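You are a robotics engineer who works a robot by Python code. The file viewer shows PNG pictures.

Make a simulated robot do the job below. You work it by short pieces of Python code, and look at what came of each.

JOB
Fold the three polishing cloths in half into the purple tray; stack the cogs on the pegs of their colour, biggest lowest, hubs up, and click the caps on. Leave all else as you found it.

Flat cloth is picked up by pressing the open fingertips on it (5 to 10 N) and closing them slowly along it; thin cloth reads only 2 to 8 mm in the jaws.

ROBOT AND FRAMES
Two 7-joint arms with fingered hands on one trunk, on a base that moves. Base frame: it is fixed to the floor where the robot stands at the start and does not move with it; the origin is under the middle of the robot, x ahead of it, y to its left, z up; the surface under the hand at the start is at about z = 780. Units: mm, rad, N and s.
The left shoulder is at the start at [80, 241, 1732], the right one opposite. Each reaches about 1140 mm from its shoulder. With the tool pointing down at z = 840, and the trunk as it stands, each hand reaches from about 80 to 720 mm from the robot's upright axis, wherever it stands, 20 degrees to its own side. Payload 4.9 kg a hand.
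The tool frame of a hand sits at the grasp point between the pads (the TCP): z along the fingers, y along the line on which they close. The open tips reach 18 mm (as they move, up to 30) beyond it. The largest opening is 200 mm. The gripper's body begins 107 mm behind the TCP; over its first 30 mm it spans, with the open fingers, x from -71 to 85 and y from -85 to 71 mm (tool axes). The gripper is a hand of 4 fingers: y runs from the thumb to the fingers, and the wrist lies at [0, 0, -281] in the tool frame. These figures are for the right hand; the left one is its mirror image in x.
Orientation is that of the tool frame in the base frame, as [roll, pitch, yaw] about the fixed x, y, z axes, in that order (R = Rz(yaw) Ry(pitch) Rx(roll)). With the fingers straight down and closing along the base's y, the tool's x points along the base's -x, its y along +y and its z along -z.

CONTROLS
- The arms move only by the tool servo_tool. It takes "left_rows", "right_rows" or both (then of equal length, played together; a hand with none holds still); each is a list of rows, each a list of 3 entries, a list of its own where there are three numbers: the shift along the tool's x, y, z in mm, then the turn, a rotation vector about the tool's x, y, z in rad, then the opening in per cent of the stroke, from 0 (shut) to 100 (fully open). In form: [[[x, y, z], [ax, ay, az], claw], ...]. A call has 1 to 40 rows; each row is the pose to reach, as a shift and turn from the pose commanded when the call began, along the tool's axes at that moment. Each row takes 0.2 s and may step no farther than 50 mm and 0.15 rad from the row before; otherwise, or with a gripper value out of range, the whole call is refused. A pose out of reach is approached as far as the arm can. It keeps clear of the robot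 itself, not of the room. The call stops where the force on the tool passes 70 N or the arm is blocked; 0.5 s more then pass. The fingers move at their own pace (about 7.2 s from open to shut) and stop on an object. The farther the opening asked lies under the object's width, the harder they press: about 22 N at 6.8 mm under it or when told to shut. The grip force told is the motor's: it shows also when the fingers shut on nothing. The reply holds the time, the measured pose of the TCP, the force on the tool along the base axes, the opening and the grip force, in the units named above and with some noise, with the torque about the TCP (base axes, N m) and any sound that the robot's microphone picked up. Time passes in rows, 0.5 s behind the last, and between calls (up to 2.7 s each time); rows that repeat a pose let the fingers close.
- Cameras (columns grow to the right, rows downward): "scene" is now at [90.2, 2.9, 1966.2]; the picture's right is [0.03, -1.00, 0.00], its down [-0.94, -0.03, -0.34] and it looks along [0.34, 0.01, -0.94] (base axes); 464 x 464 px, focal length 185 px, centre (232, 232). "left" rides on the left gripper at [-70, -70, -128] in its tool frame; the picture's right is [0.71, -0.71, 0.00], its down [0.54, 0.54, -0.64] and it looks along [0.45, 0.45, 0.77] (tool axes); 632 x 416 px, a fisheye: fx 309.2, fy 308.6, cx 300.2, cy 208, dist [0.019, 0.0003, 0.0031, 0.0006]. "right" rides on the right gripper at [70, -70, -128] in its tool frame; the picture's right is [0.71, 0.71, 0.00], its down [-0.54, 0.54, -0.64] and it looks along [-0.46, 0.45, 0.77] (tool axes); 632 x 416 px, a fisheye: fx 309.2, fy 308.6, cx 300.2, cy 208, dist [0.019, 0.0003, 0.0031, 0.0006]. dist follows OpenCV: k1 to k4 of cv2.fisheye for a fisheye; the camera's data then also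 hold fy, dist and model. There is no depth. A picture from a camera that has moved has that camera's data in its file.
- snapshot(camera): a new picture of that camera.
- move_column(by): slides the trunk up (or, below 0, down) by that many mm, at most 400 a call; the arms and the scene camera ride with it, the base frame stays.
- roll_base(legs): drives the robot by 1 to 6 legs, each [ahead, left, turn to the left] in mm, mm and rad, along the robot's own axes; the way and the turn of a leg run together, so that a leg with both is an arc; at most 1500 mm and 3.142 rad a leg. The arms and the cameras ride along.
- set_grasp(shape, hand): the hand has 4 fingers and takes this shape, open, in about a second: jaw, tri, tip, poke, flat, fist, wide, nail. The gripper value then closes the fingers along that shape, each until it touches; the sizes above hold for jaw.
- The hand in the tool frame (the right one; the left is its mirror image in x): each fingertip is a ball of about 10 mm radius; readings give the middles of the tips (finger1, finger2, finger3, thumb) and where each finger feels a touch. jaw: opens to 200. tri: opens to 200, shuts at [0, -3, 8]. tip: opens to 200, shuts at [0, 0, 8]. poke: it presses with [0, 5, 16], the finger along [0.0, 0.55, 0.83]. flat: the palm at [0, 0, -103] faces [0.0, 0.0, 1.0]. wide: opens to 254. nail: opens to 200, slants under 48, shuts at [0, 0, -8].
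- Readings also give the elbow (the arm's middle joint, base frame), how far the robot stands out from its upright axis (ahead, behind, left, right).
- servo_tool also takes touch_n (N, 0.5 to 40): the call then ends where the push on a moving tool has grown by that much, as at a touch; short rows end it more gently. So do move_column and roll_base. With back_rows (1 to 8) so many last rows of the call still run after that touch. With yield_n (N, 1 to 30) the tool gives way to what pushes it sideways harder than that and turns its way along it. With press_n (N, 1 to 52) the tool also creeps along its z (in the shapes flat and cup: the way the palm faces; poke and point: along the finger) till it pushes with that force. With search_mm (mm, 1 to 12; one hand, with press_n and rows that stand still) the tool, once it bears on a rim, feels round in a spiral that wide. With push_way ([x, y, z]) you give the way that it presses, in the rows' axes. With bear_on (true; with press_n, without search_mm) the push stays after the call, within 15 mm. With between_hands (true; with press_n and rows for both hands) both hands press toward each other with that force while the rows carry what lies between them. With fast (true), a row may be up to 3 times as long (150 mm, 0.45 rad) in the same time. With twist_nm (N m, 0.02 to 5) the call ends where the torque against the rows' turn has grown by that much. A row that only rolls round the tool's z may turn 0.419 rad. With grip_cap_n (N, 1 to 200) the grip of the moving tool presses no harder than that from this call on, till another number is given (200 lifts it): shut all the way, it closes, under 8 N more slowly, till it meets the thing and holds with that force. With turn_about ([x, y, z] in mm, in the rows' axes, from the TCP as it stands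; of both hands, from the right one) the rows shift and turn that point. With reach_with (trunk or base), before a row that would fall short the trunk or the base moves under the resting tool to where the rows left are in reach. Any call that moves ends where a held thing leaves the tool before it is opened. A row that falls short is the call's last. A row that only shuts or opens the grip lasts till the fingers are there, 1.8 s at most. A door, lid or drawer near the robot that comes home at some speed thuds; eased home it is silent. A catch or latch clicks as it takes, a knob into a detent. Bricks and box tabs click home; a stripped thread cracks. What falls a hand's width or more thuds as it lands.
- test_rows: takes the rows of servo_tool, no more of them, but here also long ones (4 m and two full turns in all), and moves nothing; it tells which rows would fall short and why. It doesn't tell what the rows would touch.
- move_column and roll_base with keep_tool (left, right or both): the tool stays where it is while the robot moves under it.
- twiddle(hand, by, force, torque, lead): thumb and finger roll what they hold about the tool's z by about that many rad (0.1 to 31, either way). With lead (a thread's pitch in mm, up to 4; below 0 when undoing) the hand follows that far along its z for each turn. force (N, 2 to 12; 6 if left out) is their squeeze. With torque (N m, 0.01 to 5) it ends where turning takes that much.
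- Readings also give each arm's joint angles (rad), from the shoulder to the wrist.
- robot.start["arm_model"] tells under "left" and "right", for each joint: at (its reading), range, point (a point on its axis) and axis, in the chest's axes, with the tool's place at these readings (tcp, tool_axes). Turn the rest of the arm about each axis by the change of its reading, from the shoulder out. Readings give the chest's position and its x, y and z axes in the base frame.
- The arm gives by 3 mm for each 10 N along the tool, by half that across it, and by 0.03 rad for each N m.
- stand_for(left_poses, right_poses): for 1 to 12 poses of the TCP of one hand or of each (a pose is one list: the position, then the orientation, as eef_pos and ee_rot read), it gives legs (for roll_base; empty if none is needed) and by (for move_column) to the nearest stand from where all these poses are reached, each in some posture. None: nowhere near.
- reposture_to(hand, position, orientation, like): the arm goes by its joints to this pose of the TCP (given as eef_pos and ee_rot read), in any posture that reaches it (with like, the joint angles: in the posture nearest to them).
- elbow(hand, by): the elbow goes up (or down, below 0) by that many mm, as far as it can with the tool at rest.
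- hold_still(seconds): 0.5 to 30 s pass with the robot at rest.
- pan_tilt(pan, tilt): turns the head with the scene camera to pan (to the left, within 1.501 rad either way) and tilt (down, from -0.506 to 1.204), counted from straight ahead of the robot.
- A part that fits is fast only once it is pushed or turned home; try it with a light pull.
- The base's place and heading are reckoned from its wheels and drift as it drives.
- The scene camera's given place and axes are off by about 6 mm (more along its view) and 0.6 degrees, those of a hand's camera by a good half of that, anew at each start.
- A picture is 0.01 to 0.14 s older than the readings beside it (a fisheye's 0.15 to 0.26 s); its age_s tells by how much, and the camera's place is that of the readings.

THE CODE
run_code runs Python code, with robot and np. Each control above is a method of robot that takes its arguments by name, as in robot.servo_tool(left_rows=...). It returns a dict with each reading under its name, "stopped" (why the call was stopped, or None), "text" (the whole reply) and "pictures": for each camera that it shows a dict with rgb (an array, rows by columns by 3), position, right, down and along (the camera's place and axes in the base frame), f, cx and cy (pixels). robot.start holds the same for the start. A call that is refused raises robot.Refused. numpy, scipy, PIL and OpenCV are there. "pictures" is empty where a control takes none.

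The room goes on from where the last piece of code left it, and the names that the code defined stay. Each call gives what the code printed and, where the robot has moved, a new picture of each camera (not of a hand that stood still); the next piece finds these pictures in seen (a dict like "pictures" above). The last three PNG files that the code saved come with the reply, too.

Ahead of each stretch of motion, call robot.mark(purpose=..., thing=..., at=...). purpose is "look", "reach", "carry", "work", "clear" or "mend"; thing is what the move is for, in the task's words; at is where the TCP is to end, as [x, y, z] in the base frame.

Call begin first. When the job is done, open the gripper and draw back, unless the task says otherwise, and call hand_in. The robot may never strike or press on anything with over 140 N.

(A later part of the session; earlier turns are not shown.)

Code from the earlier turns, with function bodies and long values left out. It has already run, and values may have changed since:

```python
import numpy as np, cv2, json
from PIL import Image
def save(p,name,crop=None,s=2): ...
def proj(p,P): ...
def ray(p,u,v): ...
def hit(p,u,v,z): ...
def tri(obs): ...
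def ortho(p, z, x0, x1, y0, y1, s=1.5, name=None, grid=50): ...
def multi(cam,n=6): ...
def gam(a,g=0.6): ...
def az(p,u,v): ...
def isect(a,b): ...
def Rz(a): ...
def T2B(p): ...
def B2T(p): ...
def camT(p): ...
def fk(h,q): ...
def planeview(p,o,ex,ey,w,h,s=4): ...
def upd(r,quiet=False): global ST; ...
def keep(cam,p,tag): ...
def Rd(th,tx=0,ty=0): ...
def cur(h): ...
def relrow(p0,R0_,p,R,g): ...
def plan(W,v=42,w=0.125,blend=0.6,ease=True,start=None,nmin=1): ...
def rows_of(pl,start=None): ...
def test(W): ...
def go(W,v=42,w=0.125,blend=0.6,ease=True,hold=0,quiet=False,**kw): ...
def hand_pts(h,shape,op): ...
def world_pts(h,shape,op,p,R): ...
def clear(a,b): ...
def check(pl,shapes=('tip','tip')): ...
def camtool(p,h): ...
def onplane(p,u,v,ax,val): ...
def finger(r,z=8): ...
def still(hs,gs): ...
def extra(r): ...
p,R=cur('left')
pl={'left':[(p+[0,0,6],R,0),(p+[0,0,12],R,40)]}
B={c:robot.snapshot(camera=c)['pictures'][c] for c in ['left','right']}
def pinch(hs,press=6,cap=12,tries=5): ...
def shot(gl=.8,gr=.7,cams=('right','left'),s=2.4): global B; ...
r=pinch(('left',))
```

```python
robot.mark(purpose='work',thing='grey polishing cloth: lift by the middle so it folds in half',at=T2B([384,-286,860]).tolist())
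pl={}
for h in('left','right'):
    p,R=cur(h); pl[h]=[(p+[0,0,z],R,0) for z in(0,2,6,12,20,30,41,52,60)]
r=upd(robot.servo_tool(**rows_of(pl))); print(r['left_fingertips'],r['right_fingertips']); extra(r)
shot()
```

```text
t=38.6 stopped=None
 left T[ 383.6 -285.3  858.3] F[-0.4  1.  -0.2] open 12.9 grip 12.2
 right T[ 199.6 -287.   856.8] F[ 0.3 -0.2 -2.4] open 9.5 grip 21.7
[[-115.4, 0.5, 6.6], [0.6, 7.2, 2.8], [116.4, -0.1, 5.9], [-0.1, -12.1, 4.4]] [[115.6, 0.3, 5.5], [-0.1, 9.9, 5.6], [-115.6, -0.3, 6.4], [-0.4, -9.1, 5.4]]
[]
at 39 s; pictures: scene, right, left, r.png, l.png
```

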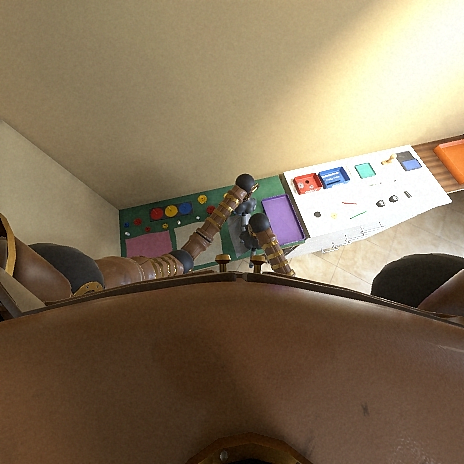

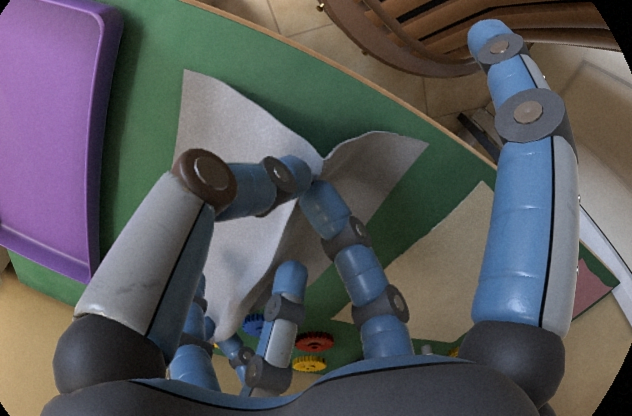

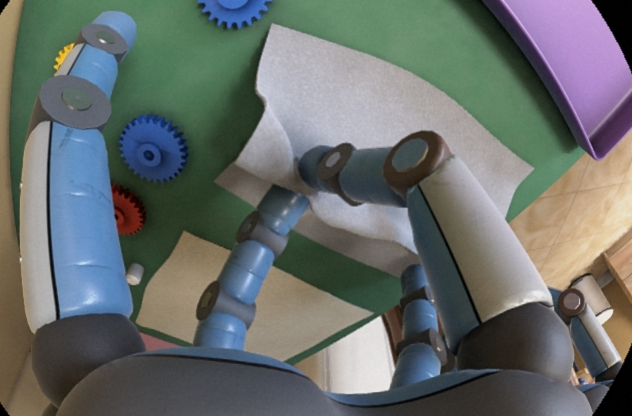

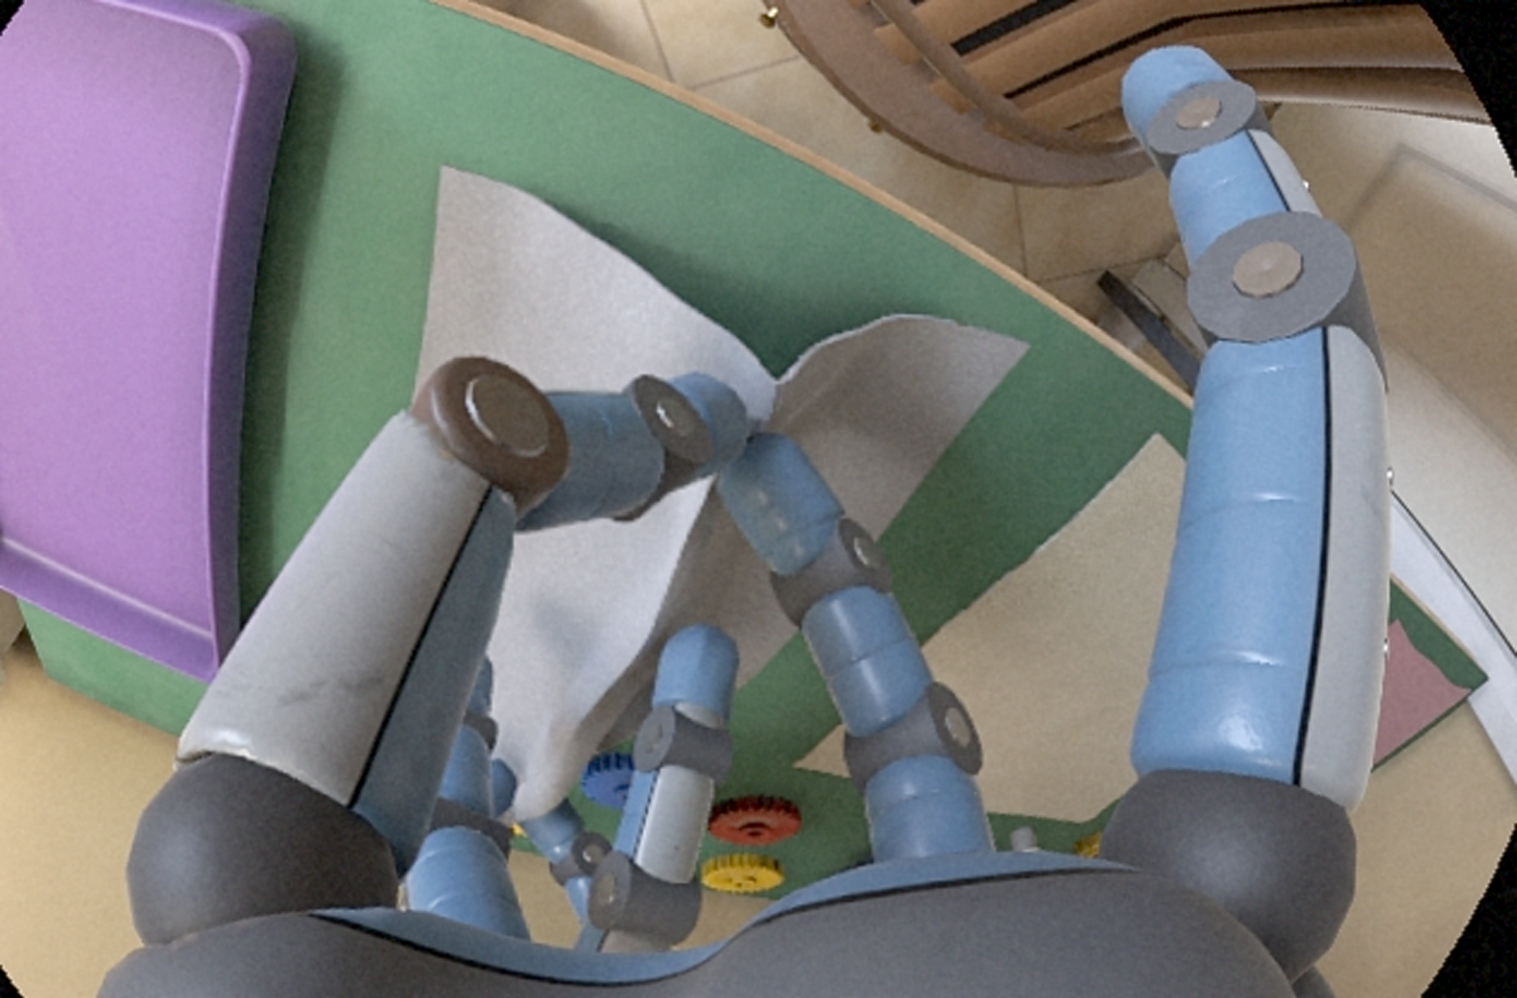

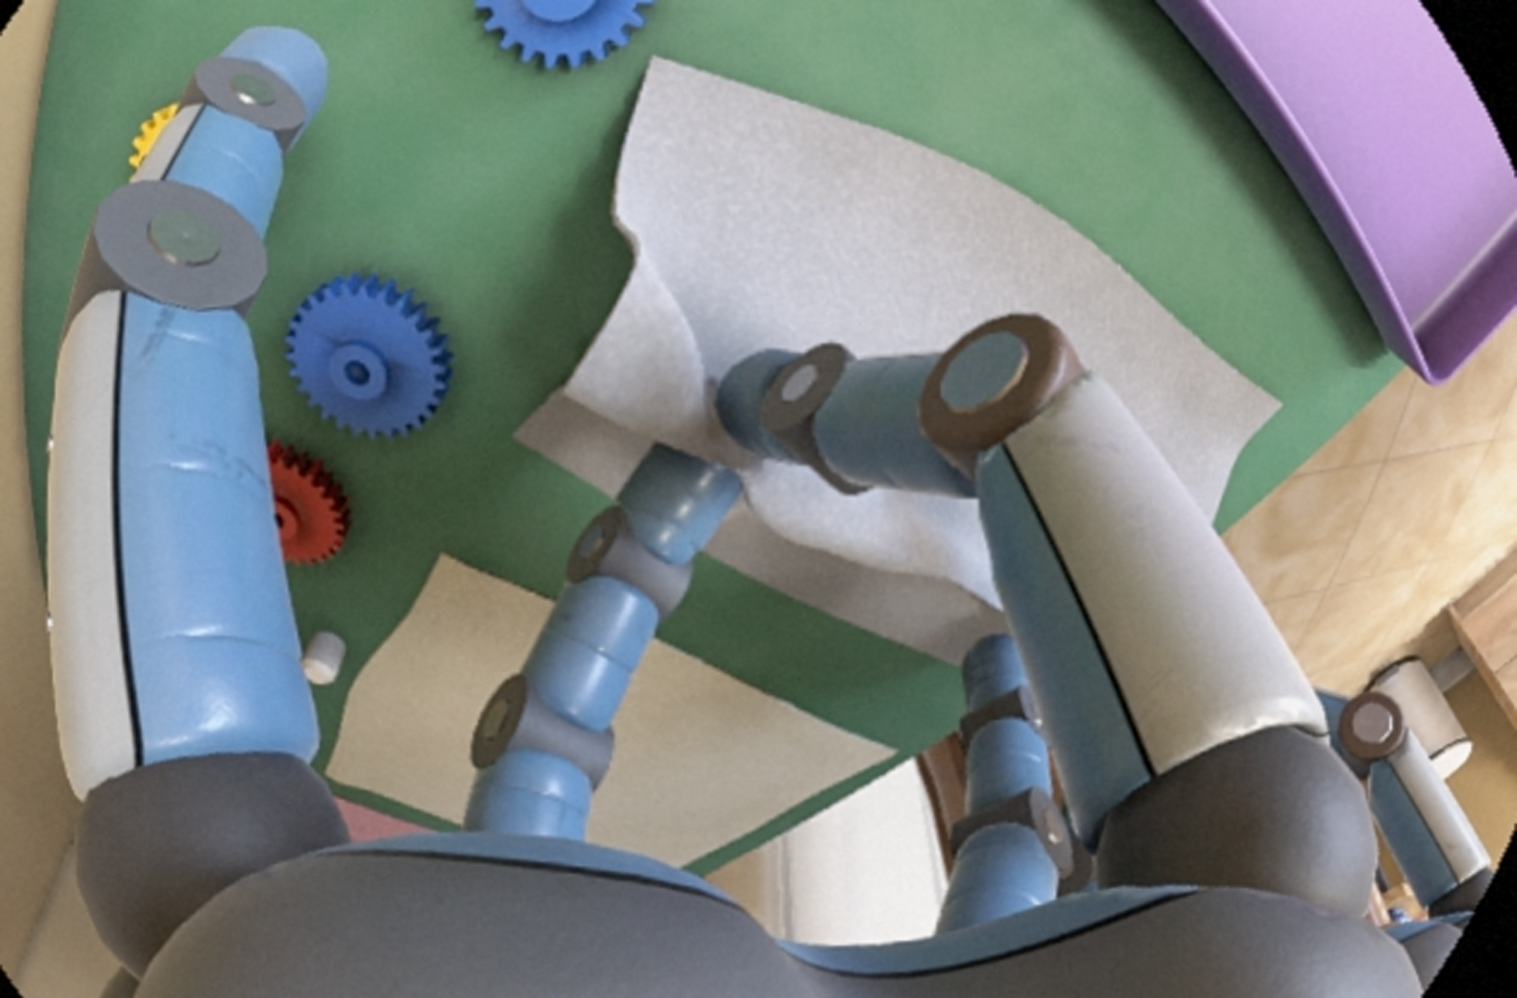

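```python
robot.mark(purpose='carry',thing='grey polishing cloth to the purple tray',at=T2B([405,-565,960]).tolist())
pL,RL=cur('left'); pR,RR=cur('right')
W={'left':[([386,-288,935],RL,0),([392,-360,972],RL,0),([405,-520,972],RL,0),([406,-560,965],RL,0)],
   'right':[([201,-290,935],RR,0),([207,-361,972],RR,0),([219,-520,972],RR,0),([220,-560,965],RR,0)]}
test(W)
r=go(W,v=24,blend=1.2); extra(r)
shot()
```

```text
every row is in reach
left fingertips at the last pose, as now bent (base frame): [[664.0, -412.0, 959.0], [547.0, -415.0, 962.0], [433.0, -433.0, 959.0], [549.0, -434.0, 960.0]]
right fingertips at the last pose, as now bent (base frame): [[253.0, -471.0, 960.0], [370.0, -465.0, 961.0], [485.0, -479.0, 961.0], [369.0, -484.0, 961.0]]
t=43.9 stopped=None
 left T[ 407.3 -559.4  964.9] F[-0.2  2.2  0.6] open 12.9 grip 11.7
 right T[ 220.9 -559.5  965.8] F[-0.2 -0.5 -1.3] open 9.5 grip 22.3
[]
at 45 s; pictures: scene, right, left, r.png, l.png
```

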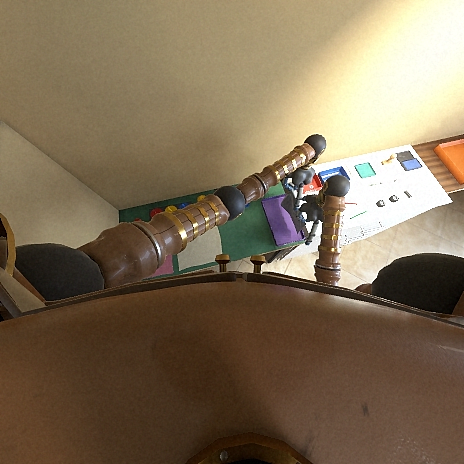

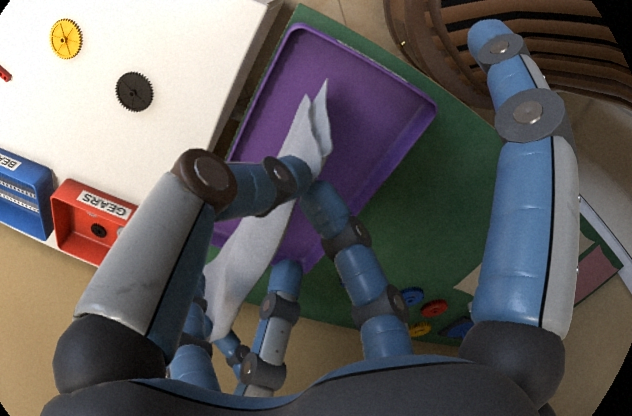

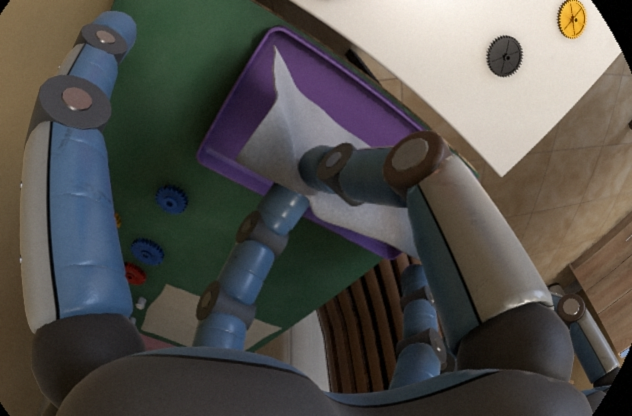

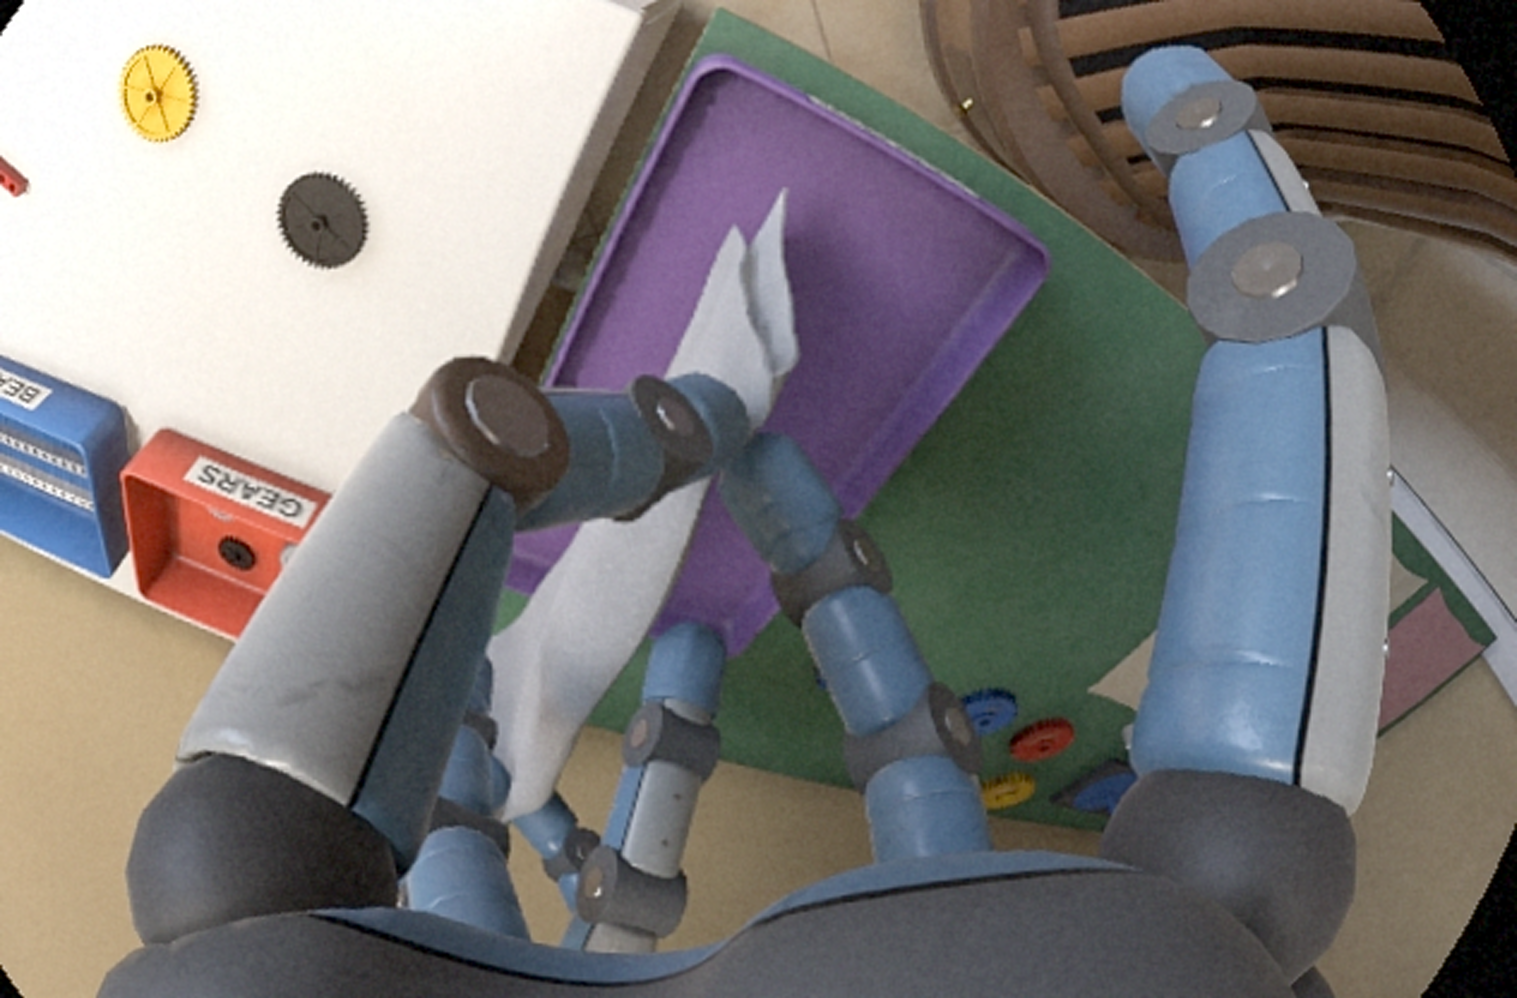

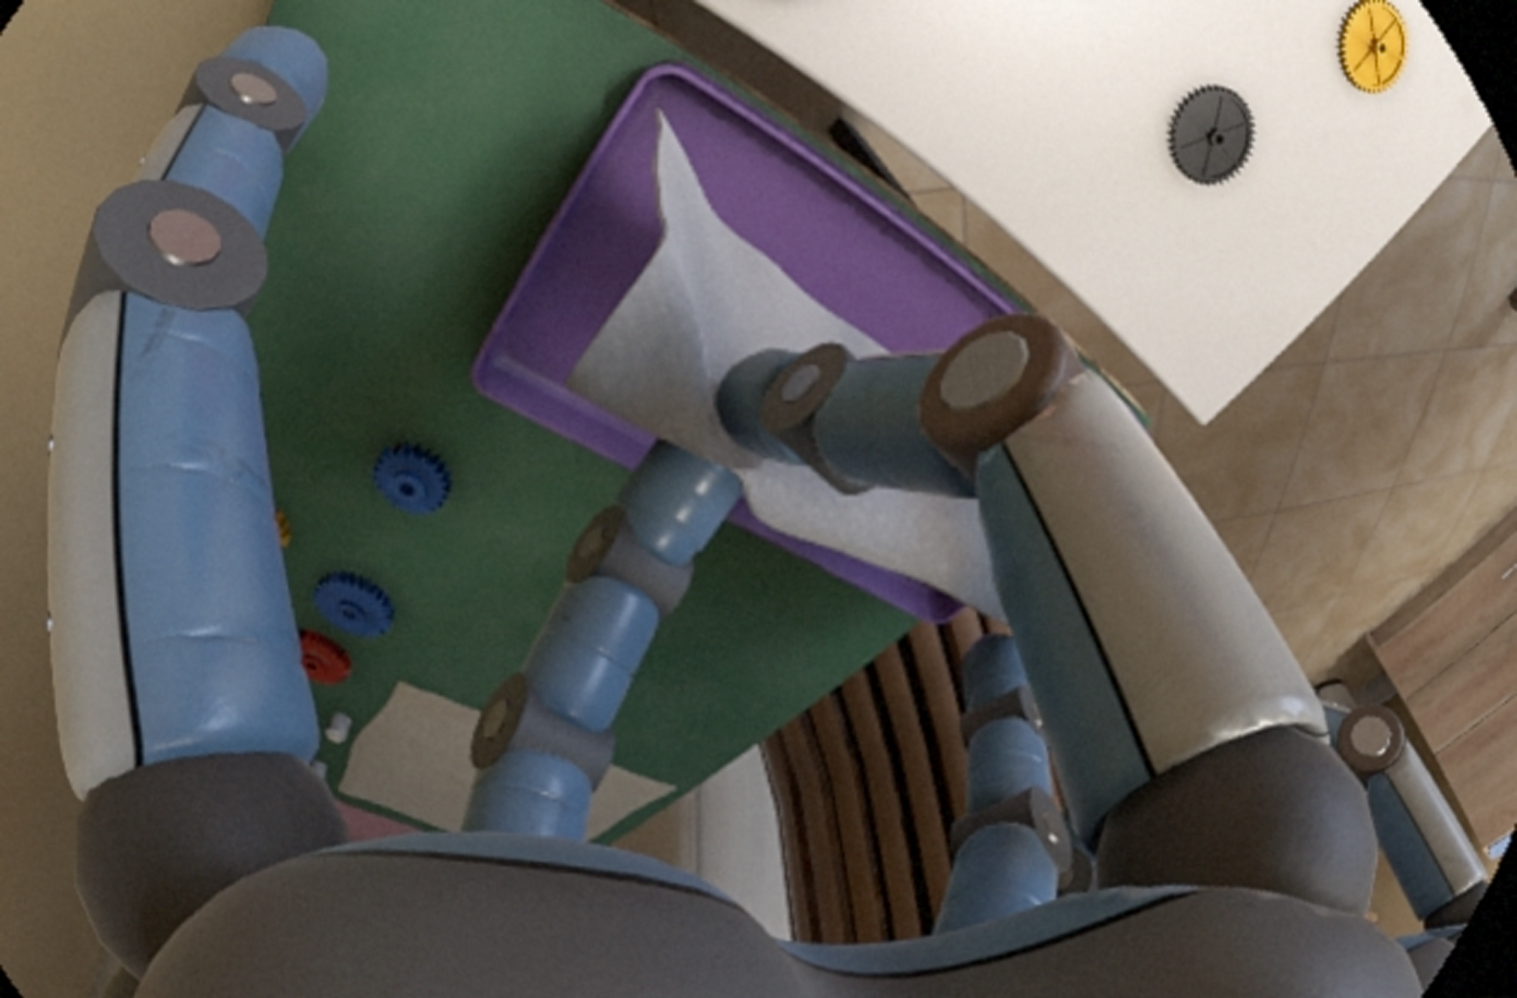

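```python
for c in B: keep(c,B[c],'tray1')
cr,cl=camT(B['right']),camT(B['left'])
for z in(825,840,855):
    print(z,[hit(cr,u/2.4-.3,v/2.4-.3,z).round() for u,v in[(737,228),(785,188)]],hit(cl,660/2.4-.3,110/2.4-.3,z).round())
a=ortho(cr,817,130,500,-640,-400,2.5); b=ortho(cl,817,130,500,-640,-400,2.5)
Image.fromarray(gam(np.hstack([a,b]),.75)).save('o.png')
```

```text
825 [array([ 212., -558.,  825.]), array([ 190., -550.,  825.])] [ 454. -591.  825.]
840 [array([ 207., -561.,  840.]), array([ 186., -553.,  840.])] [ 454. -593.  840.]
855 [array([ 203., -563.,  855.]), array([ 183., -556.,  855.])] [ 455. -596.  855.]
at 45 s; pictures: o.png
```

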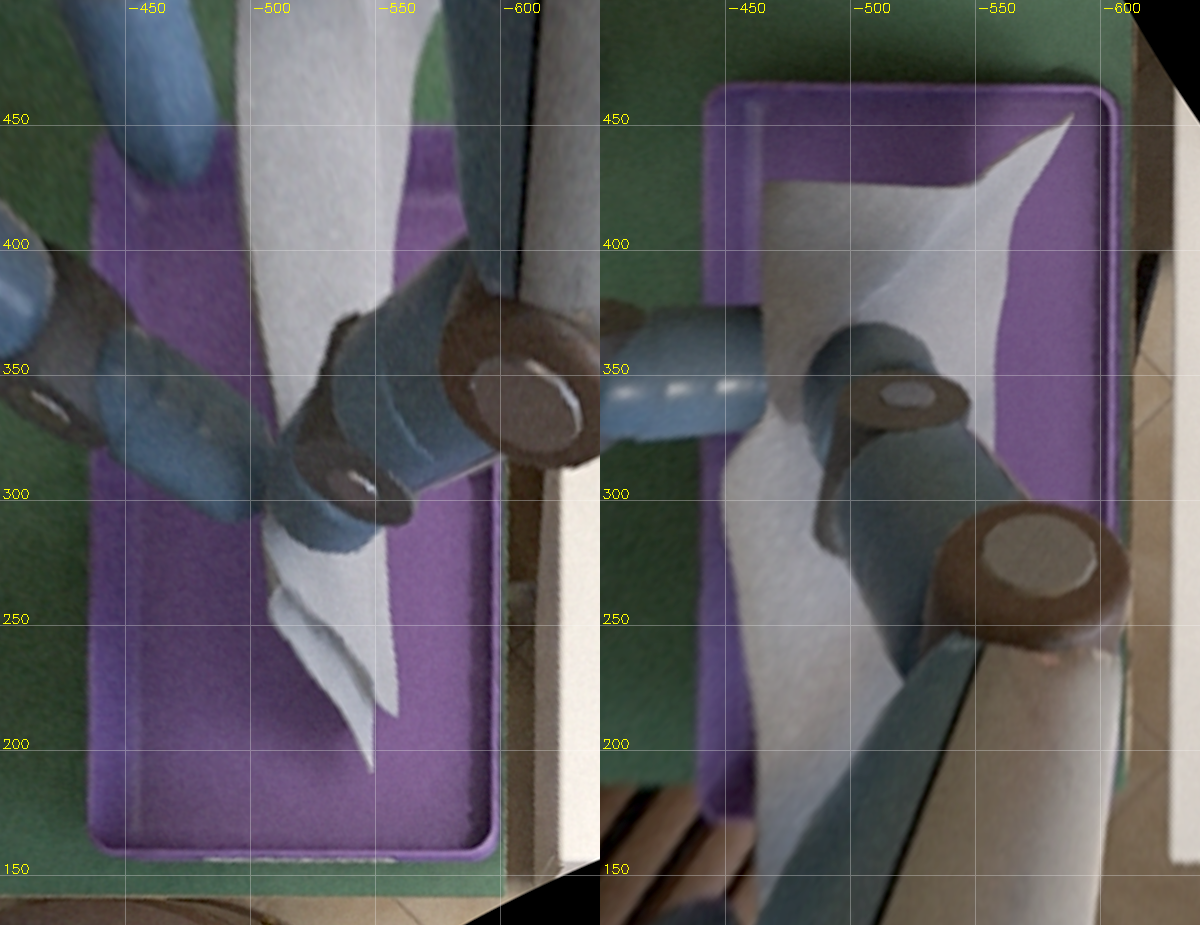

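```python
robot.mark(purpose='carry',thing='grey polishing cloth: lay it down in the purple tray',at=T2B([400,-485,830]).tolist())
thL,thR=-11,-18.3
W={'left':[([400,-585,925],Rd(thL,0),0),([399,-584,903],Rd(thL,2),0),([399,-566,890],Rd(thL,5),0),([399,-542,876],Rd(thL,8),0)],
   'right':[([213,-585,935],Rd(thR,0),0),([212,-584,913],Rd(thR,2),0),([212,-566,899],Rd(thR,5),0),([212,-542,884],Rd(thR,8),0)]}
test(W)
r=go(W,v=12,blend=0.5); extra(r)
shot()
```

```text
every row is in reach
left fingertips at the last pose, as now bent (base frame): [[651.0, -398.0, 870.0], [535.0, -401.0, 872.0], [420.0, -420.0, 870.0], [537.0, -420.0, 873.0]]
right fingertips at the last pose, as now bent (base frame): [[240.0, -457.0, 878.0], [356.0, -451.0, 878.0], [472.0, -465.0, 879.0], [356.0, -470.0, 881.0]]
t=47.8 stopped=None
 left T[ 399.6 -542.4  875.8] F[ 0.7 -1.2  0.1] open 12.6 grip 12.1
 right T[ 212.4 -542.8  884.3] F[ 0.2 -0.3 -1. ] open 9.5 grip 22.0
[]
at 49 s; pictures: scene, right, left, r.png, l.png
```

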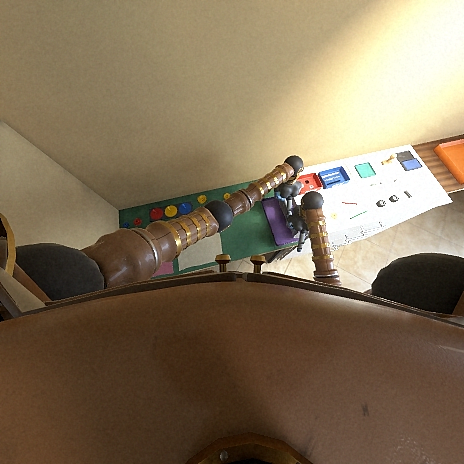

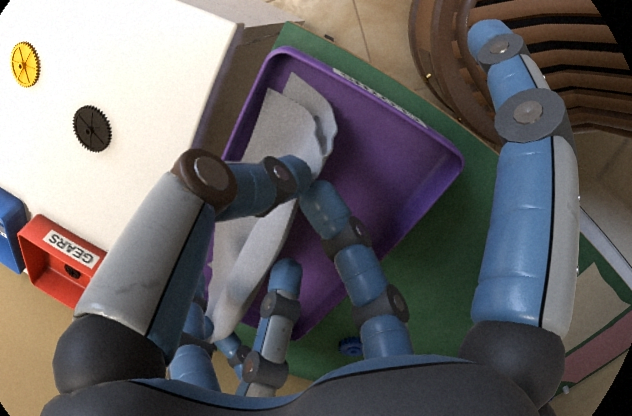

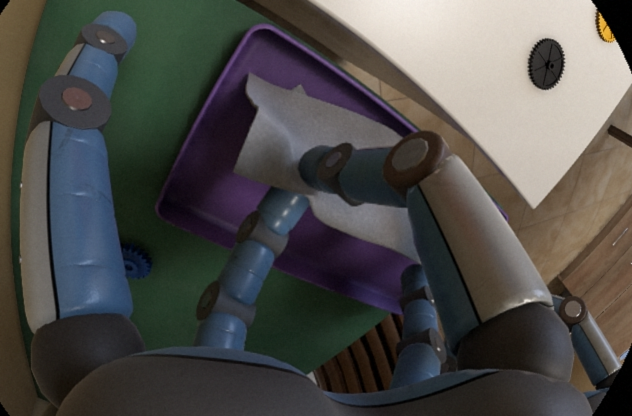

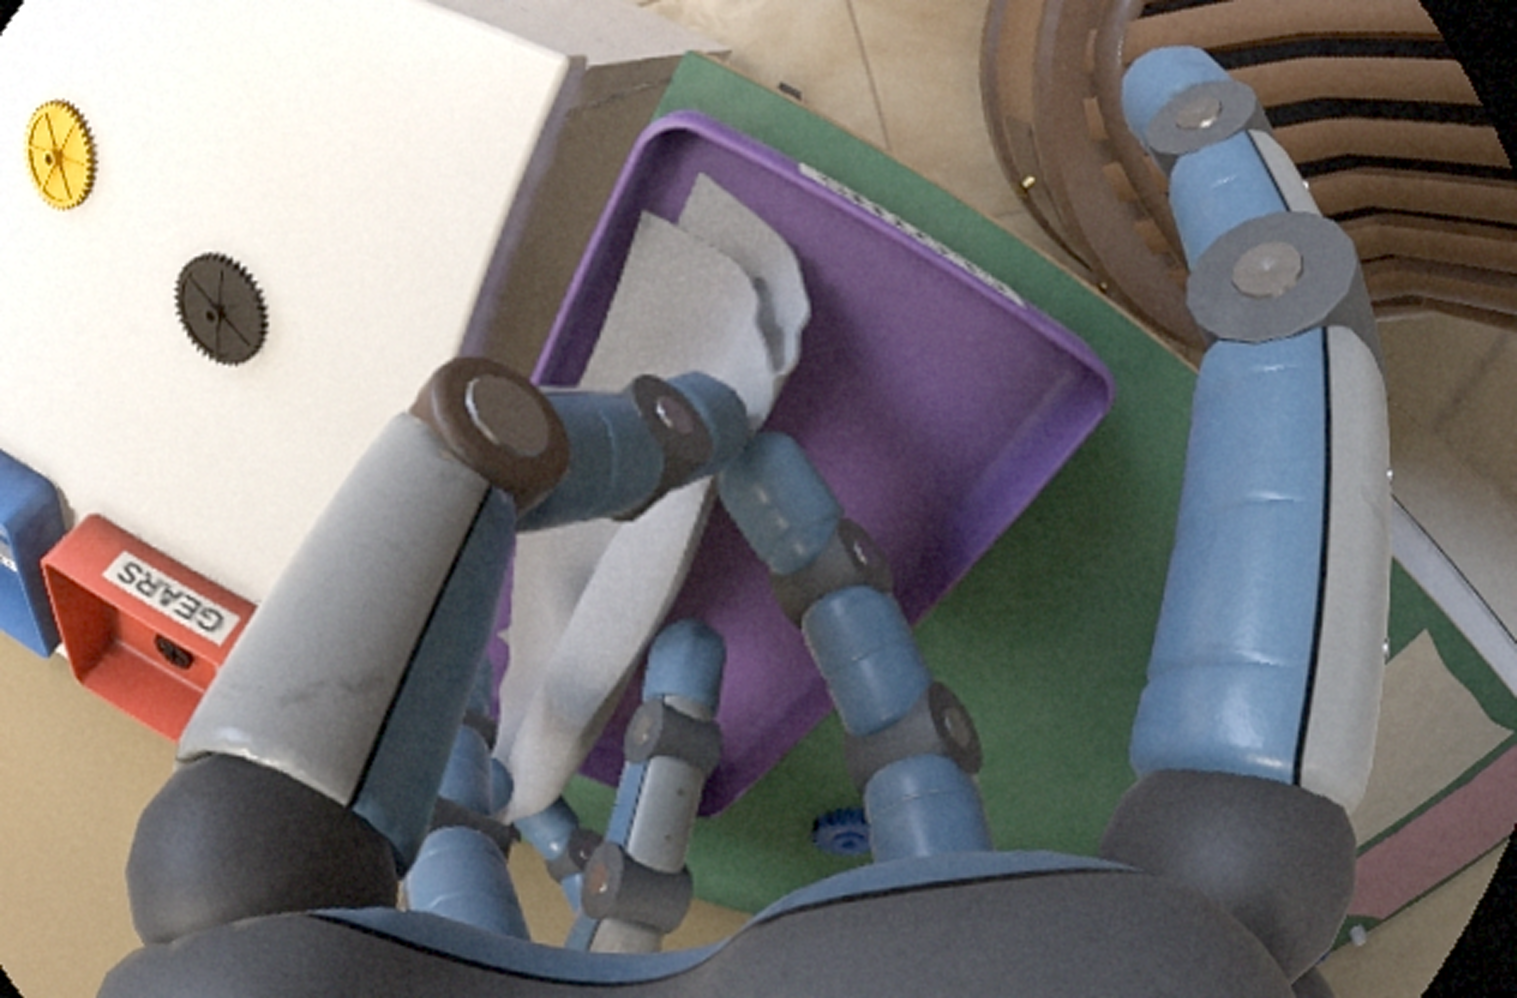

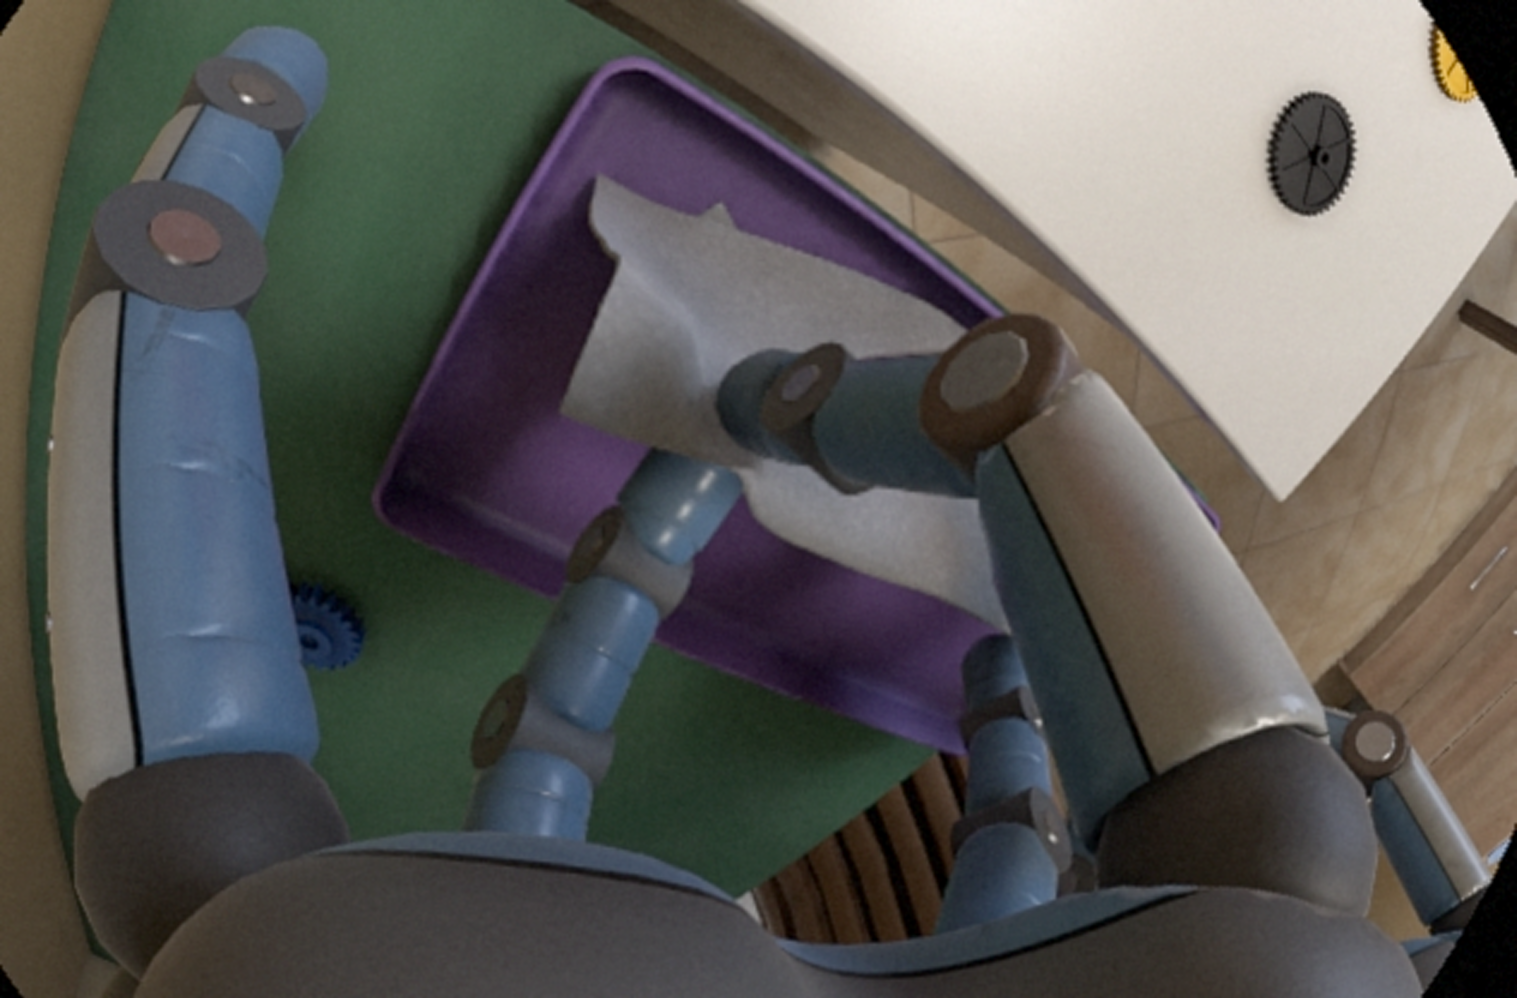

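```python
cr,cl=camT(B['right']),camT(B['left'])
print([hit(cr,u/2.4-.3,v/2.4-.3,789).round() for u,v in[(642,211),(702,173)]],[hit(cl,u/2.4-.3,v/2.4-.3,789).round() for u,v in[(597,176),(720,203)]])
a=ortho(cr,788,130,500,-640,-400,3); b=ortho(cl,788,130,500,-640,-400,3)
Image.fromarray(gam(np.hstack([a,b]),.7)).save('o.png')
```

```text
[array([ 195., -590.,  789.]), array([ 176., -578.,  789.])] [array([ 451., -568.,  789.]), array([ 415., -580.,  789.])]
at 49 s; pictures: o.png
```

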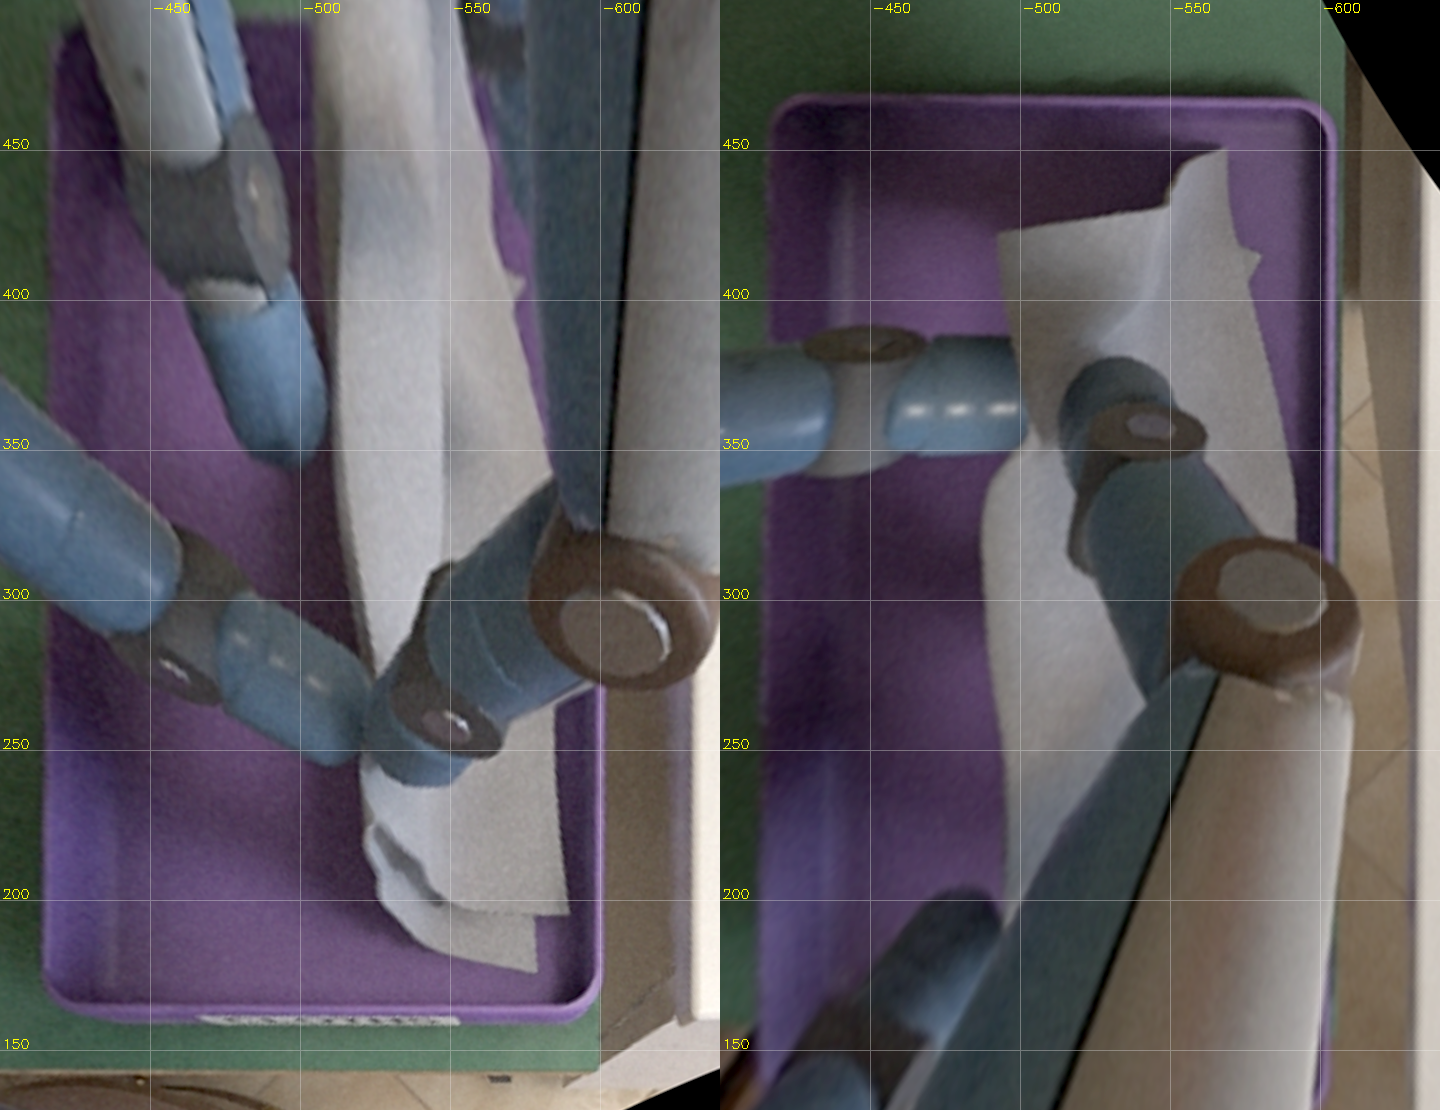

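```python
W={'left':[([398,-512,850],Rd(thL,10),0),([397,-486,824],Rd(thL,12),0)],
   'right':[([211,-510,857],Rd(thR,10),0),([210,-482,828],Rd(thR,12),0)]}
r=go(W,v=12,blend=0.5); extra(r)
robot.mark(purpose='clear',thing='grey polishing cloth',at=T2B([397,-450,900]).tolist())
pl={}
for h in('left','right'):
    p,R=cur(h); pl[h]=[(p+d,R,18) for d in([0,0,0],[0,1,0.5],[0,3,2],[0,7,6],[0,12,12],[0,19,21],[0,26,33],[0,32,48],[0,36,62],[0,38,72])]
r=upd(robot.servo_tool(**rows_of(pl))); extra(r)
shot()
cr,cl=camT(B['right']),camT(B['left'])
a=ortho(cr,792,130,500,-640,-400,3); b=ortho(cl,792,130,500,-640,-400,3)
Image.fromarray(gam(np.hstack([a,b]),.7)).save('o.png')
```

```text
t=50.9 stopped=None
 left T[ 396.7 -485.4  824.3] F[ 0.2 -0.3  0.9] open 12.6 grip 11.6
 right T[ 209.7 -481.1  828.1] F[ 0.2 -0.9 -0.8] open 9.5 grip 22.0
[]
t=54.4 stopped=None
 left T[ 396.9 -447.2  896.8] F[-0.3 -0.5  0.6] open 35.4 grip 0.1
 right T[ 209.6 -442.5  900.3] F[-0.3 -1.  -1.1] open 35.0 grip 0.1
[]
at 54 s; pictures: scene, right, left, r.png, l.png, o.png
```

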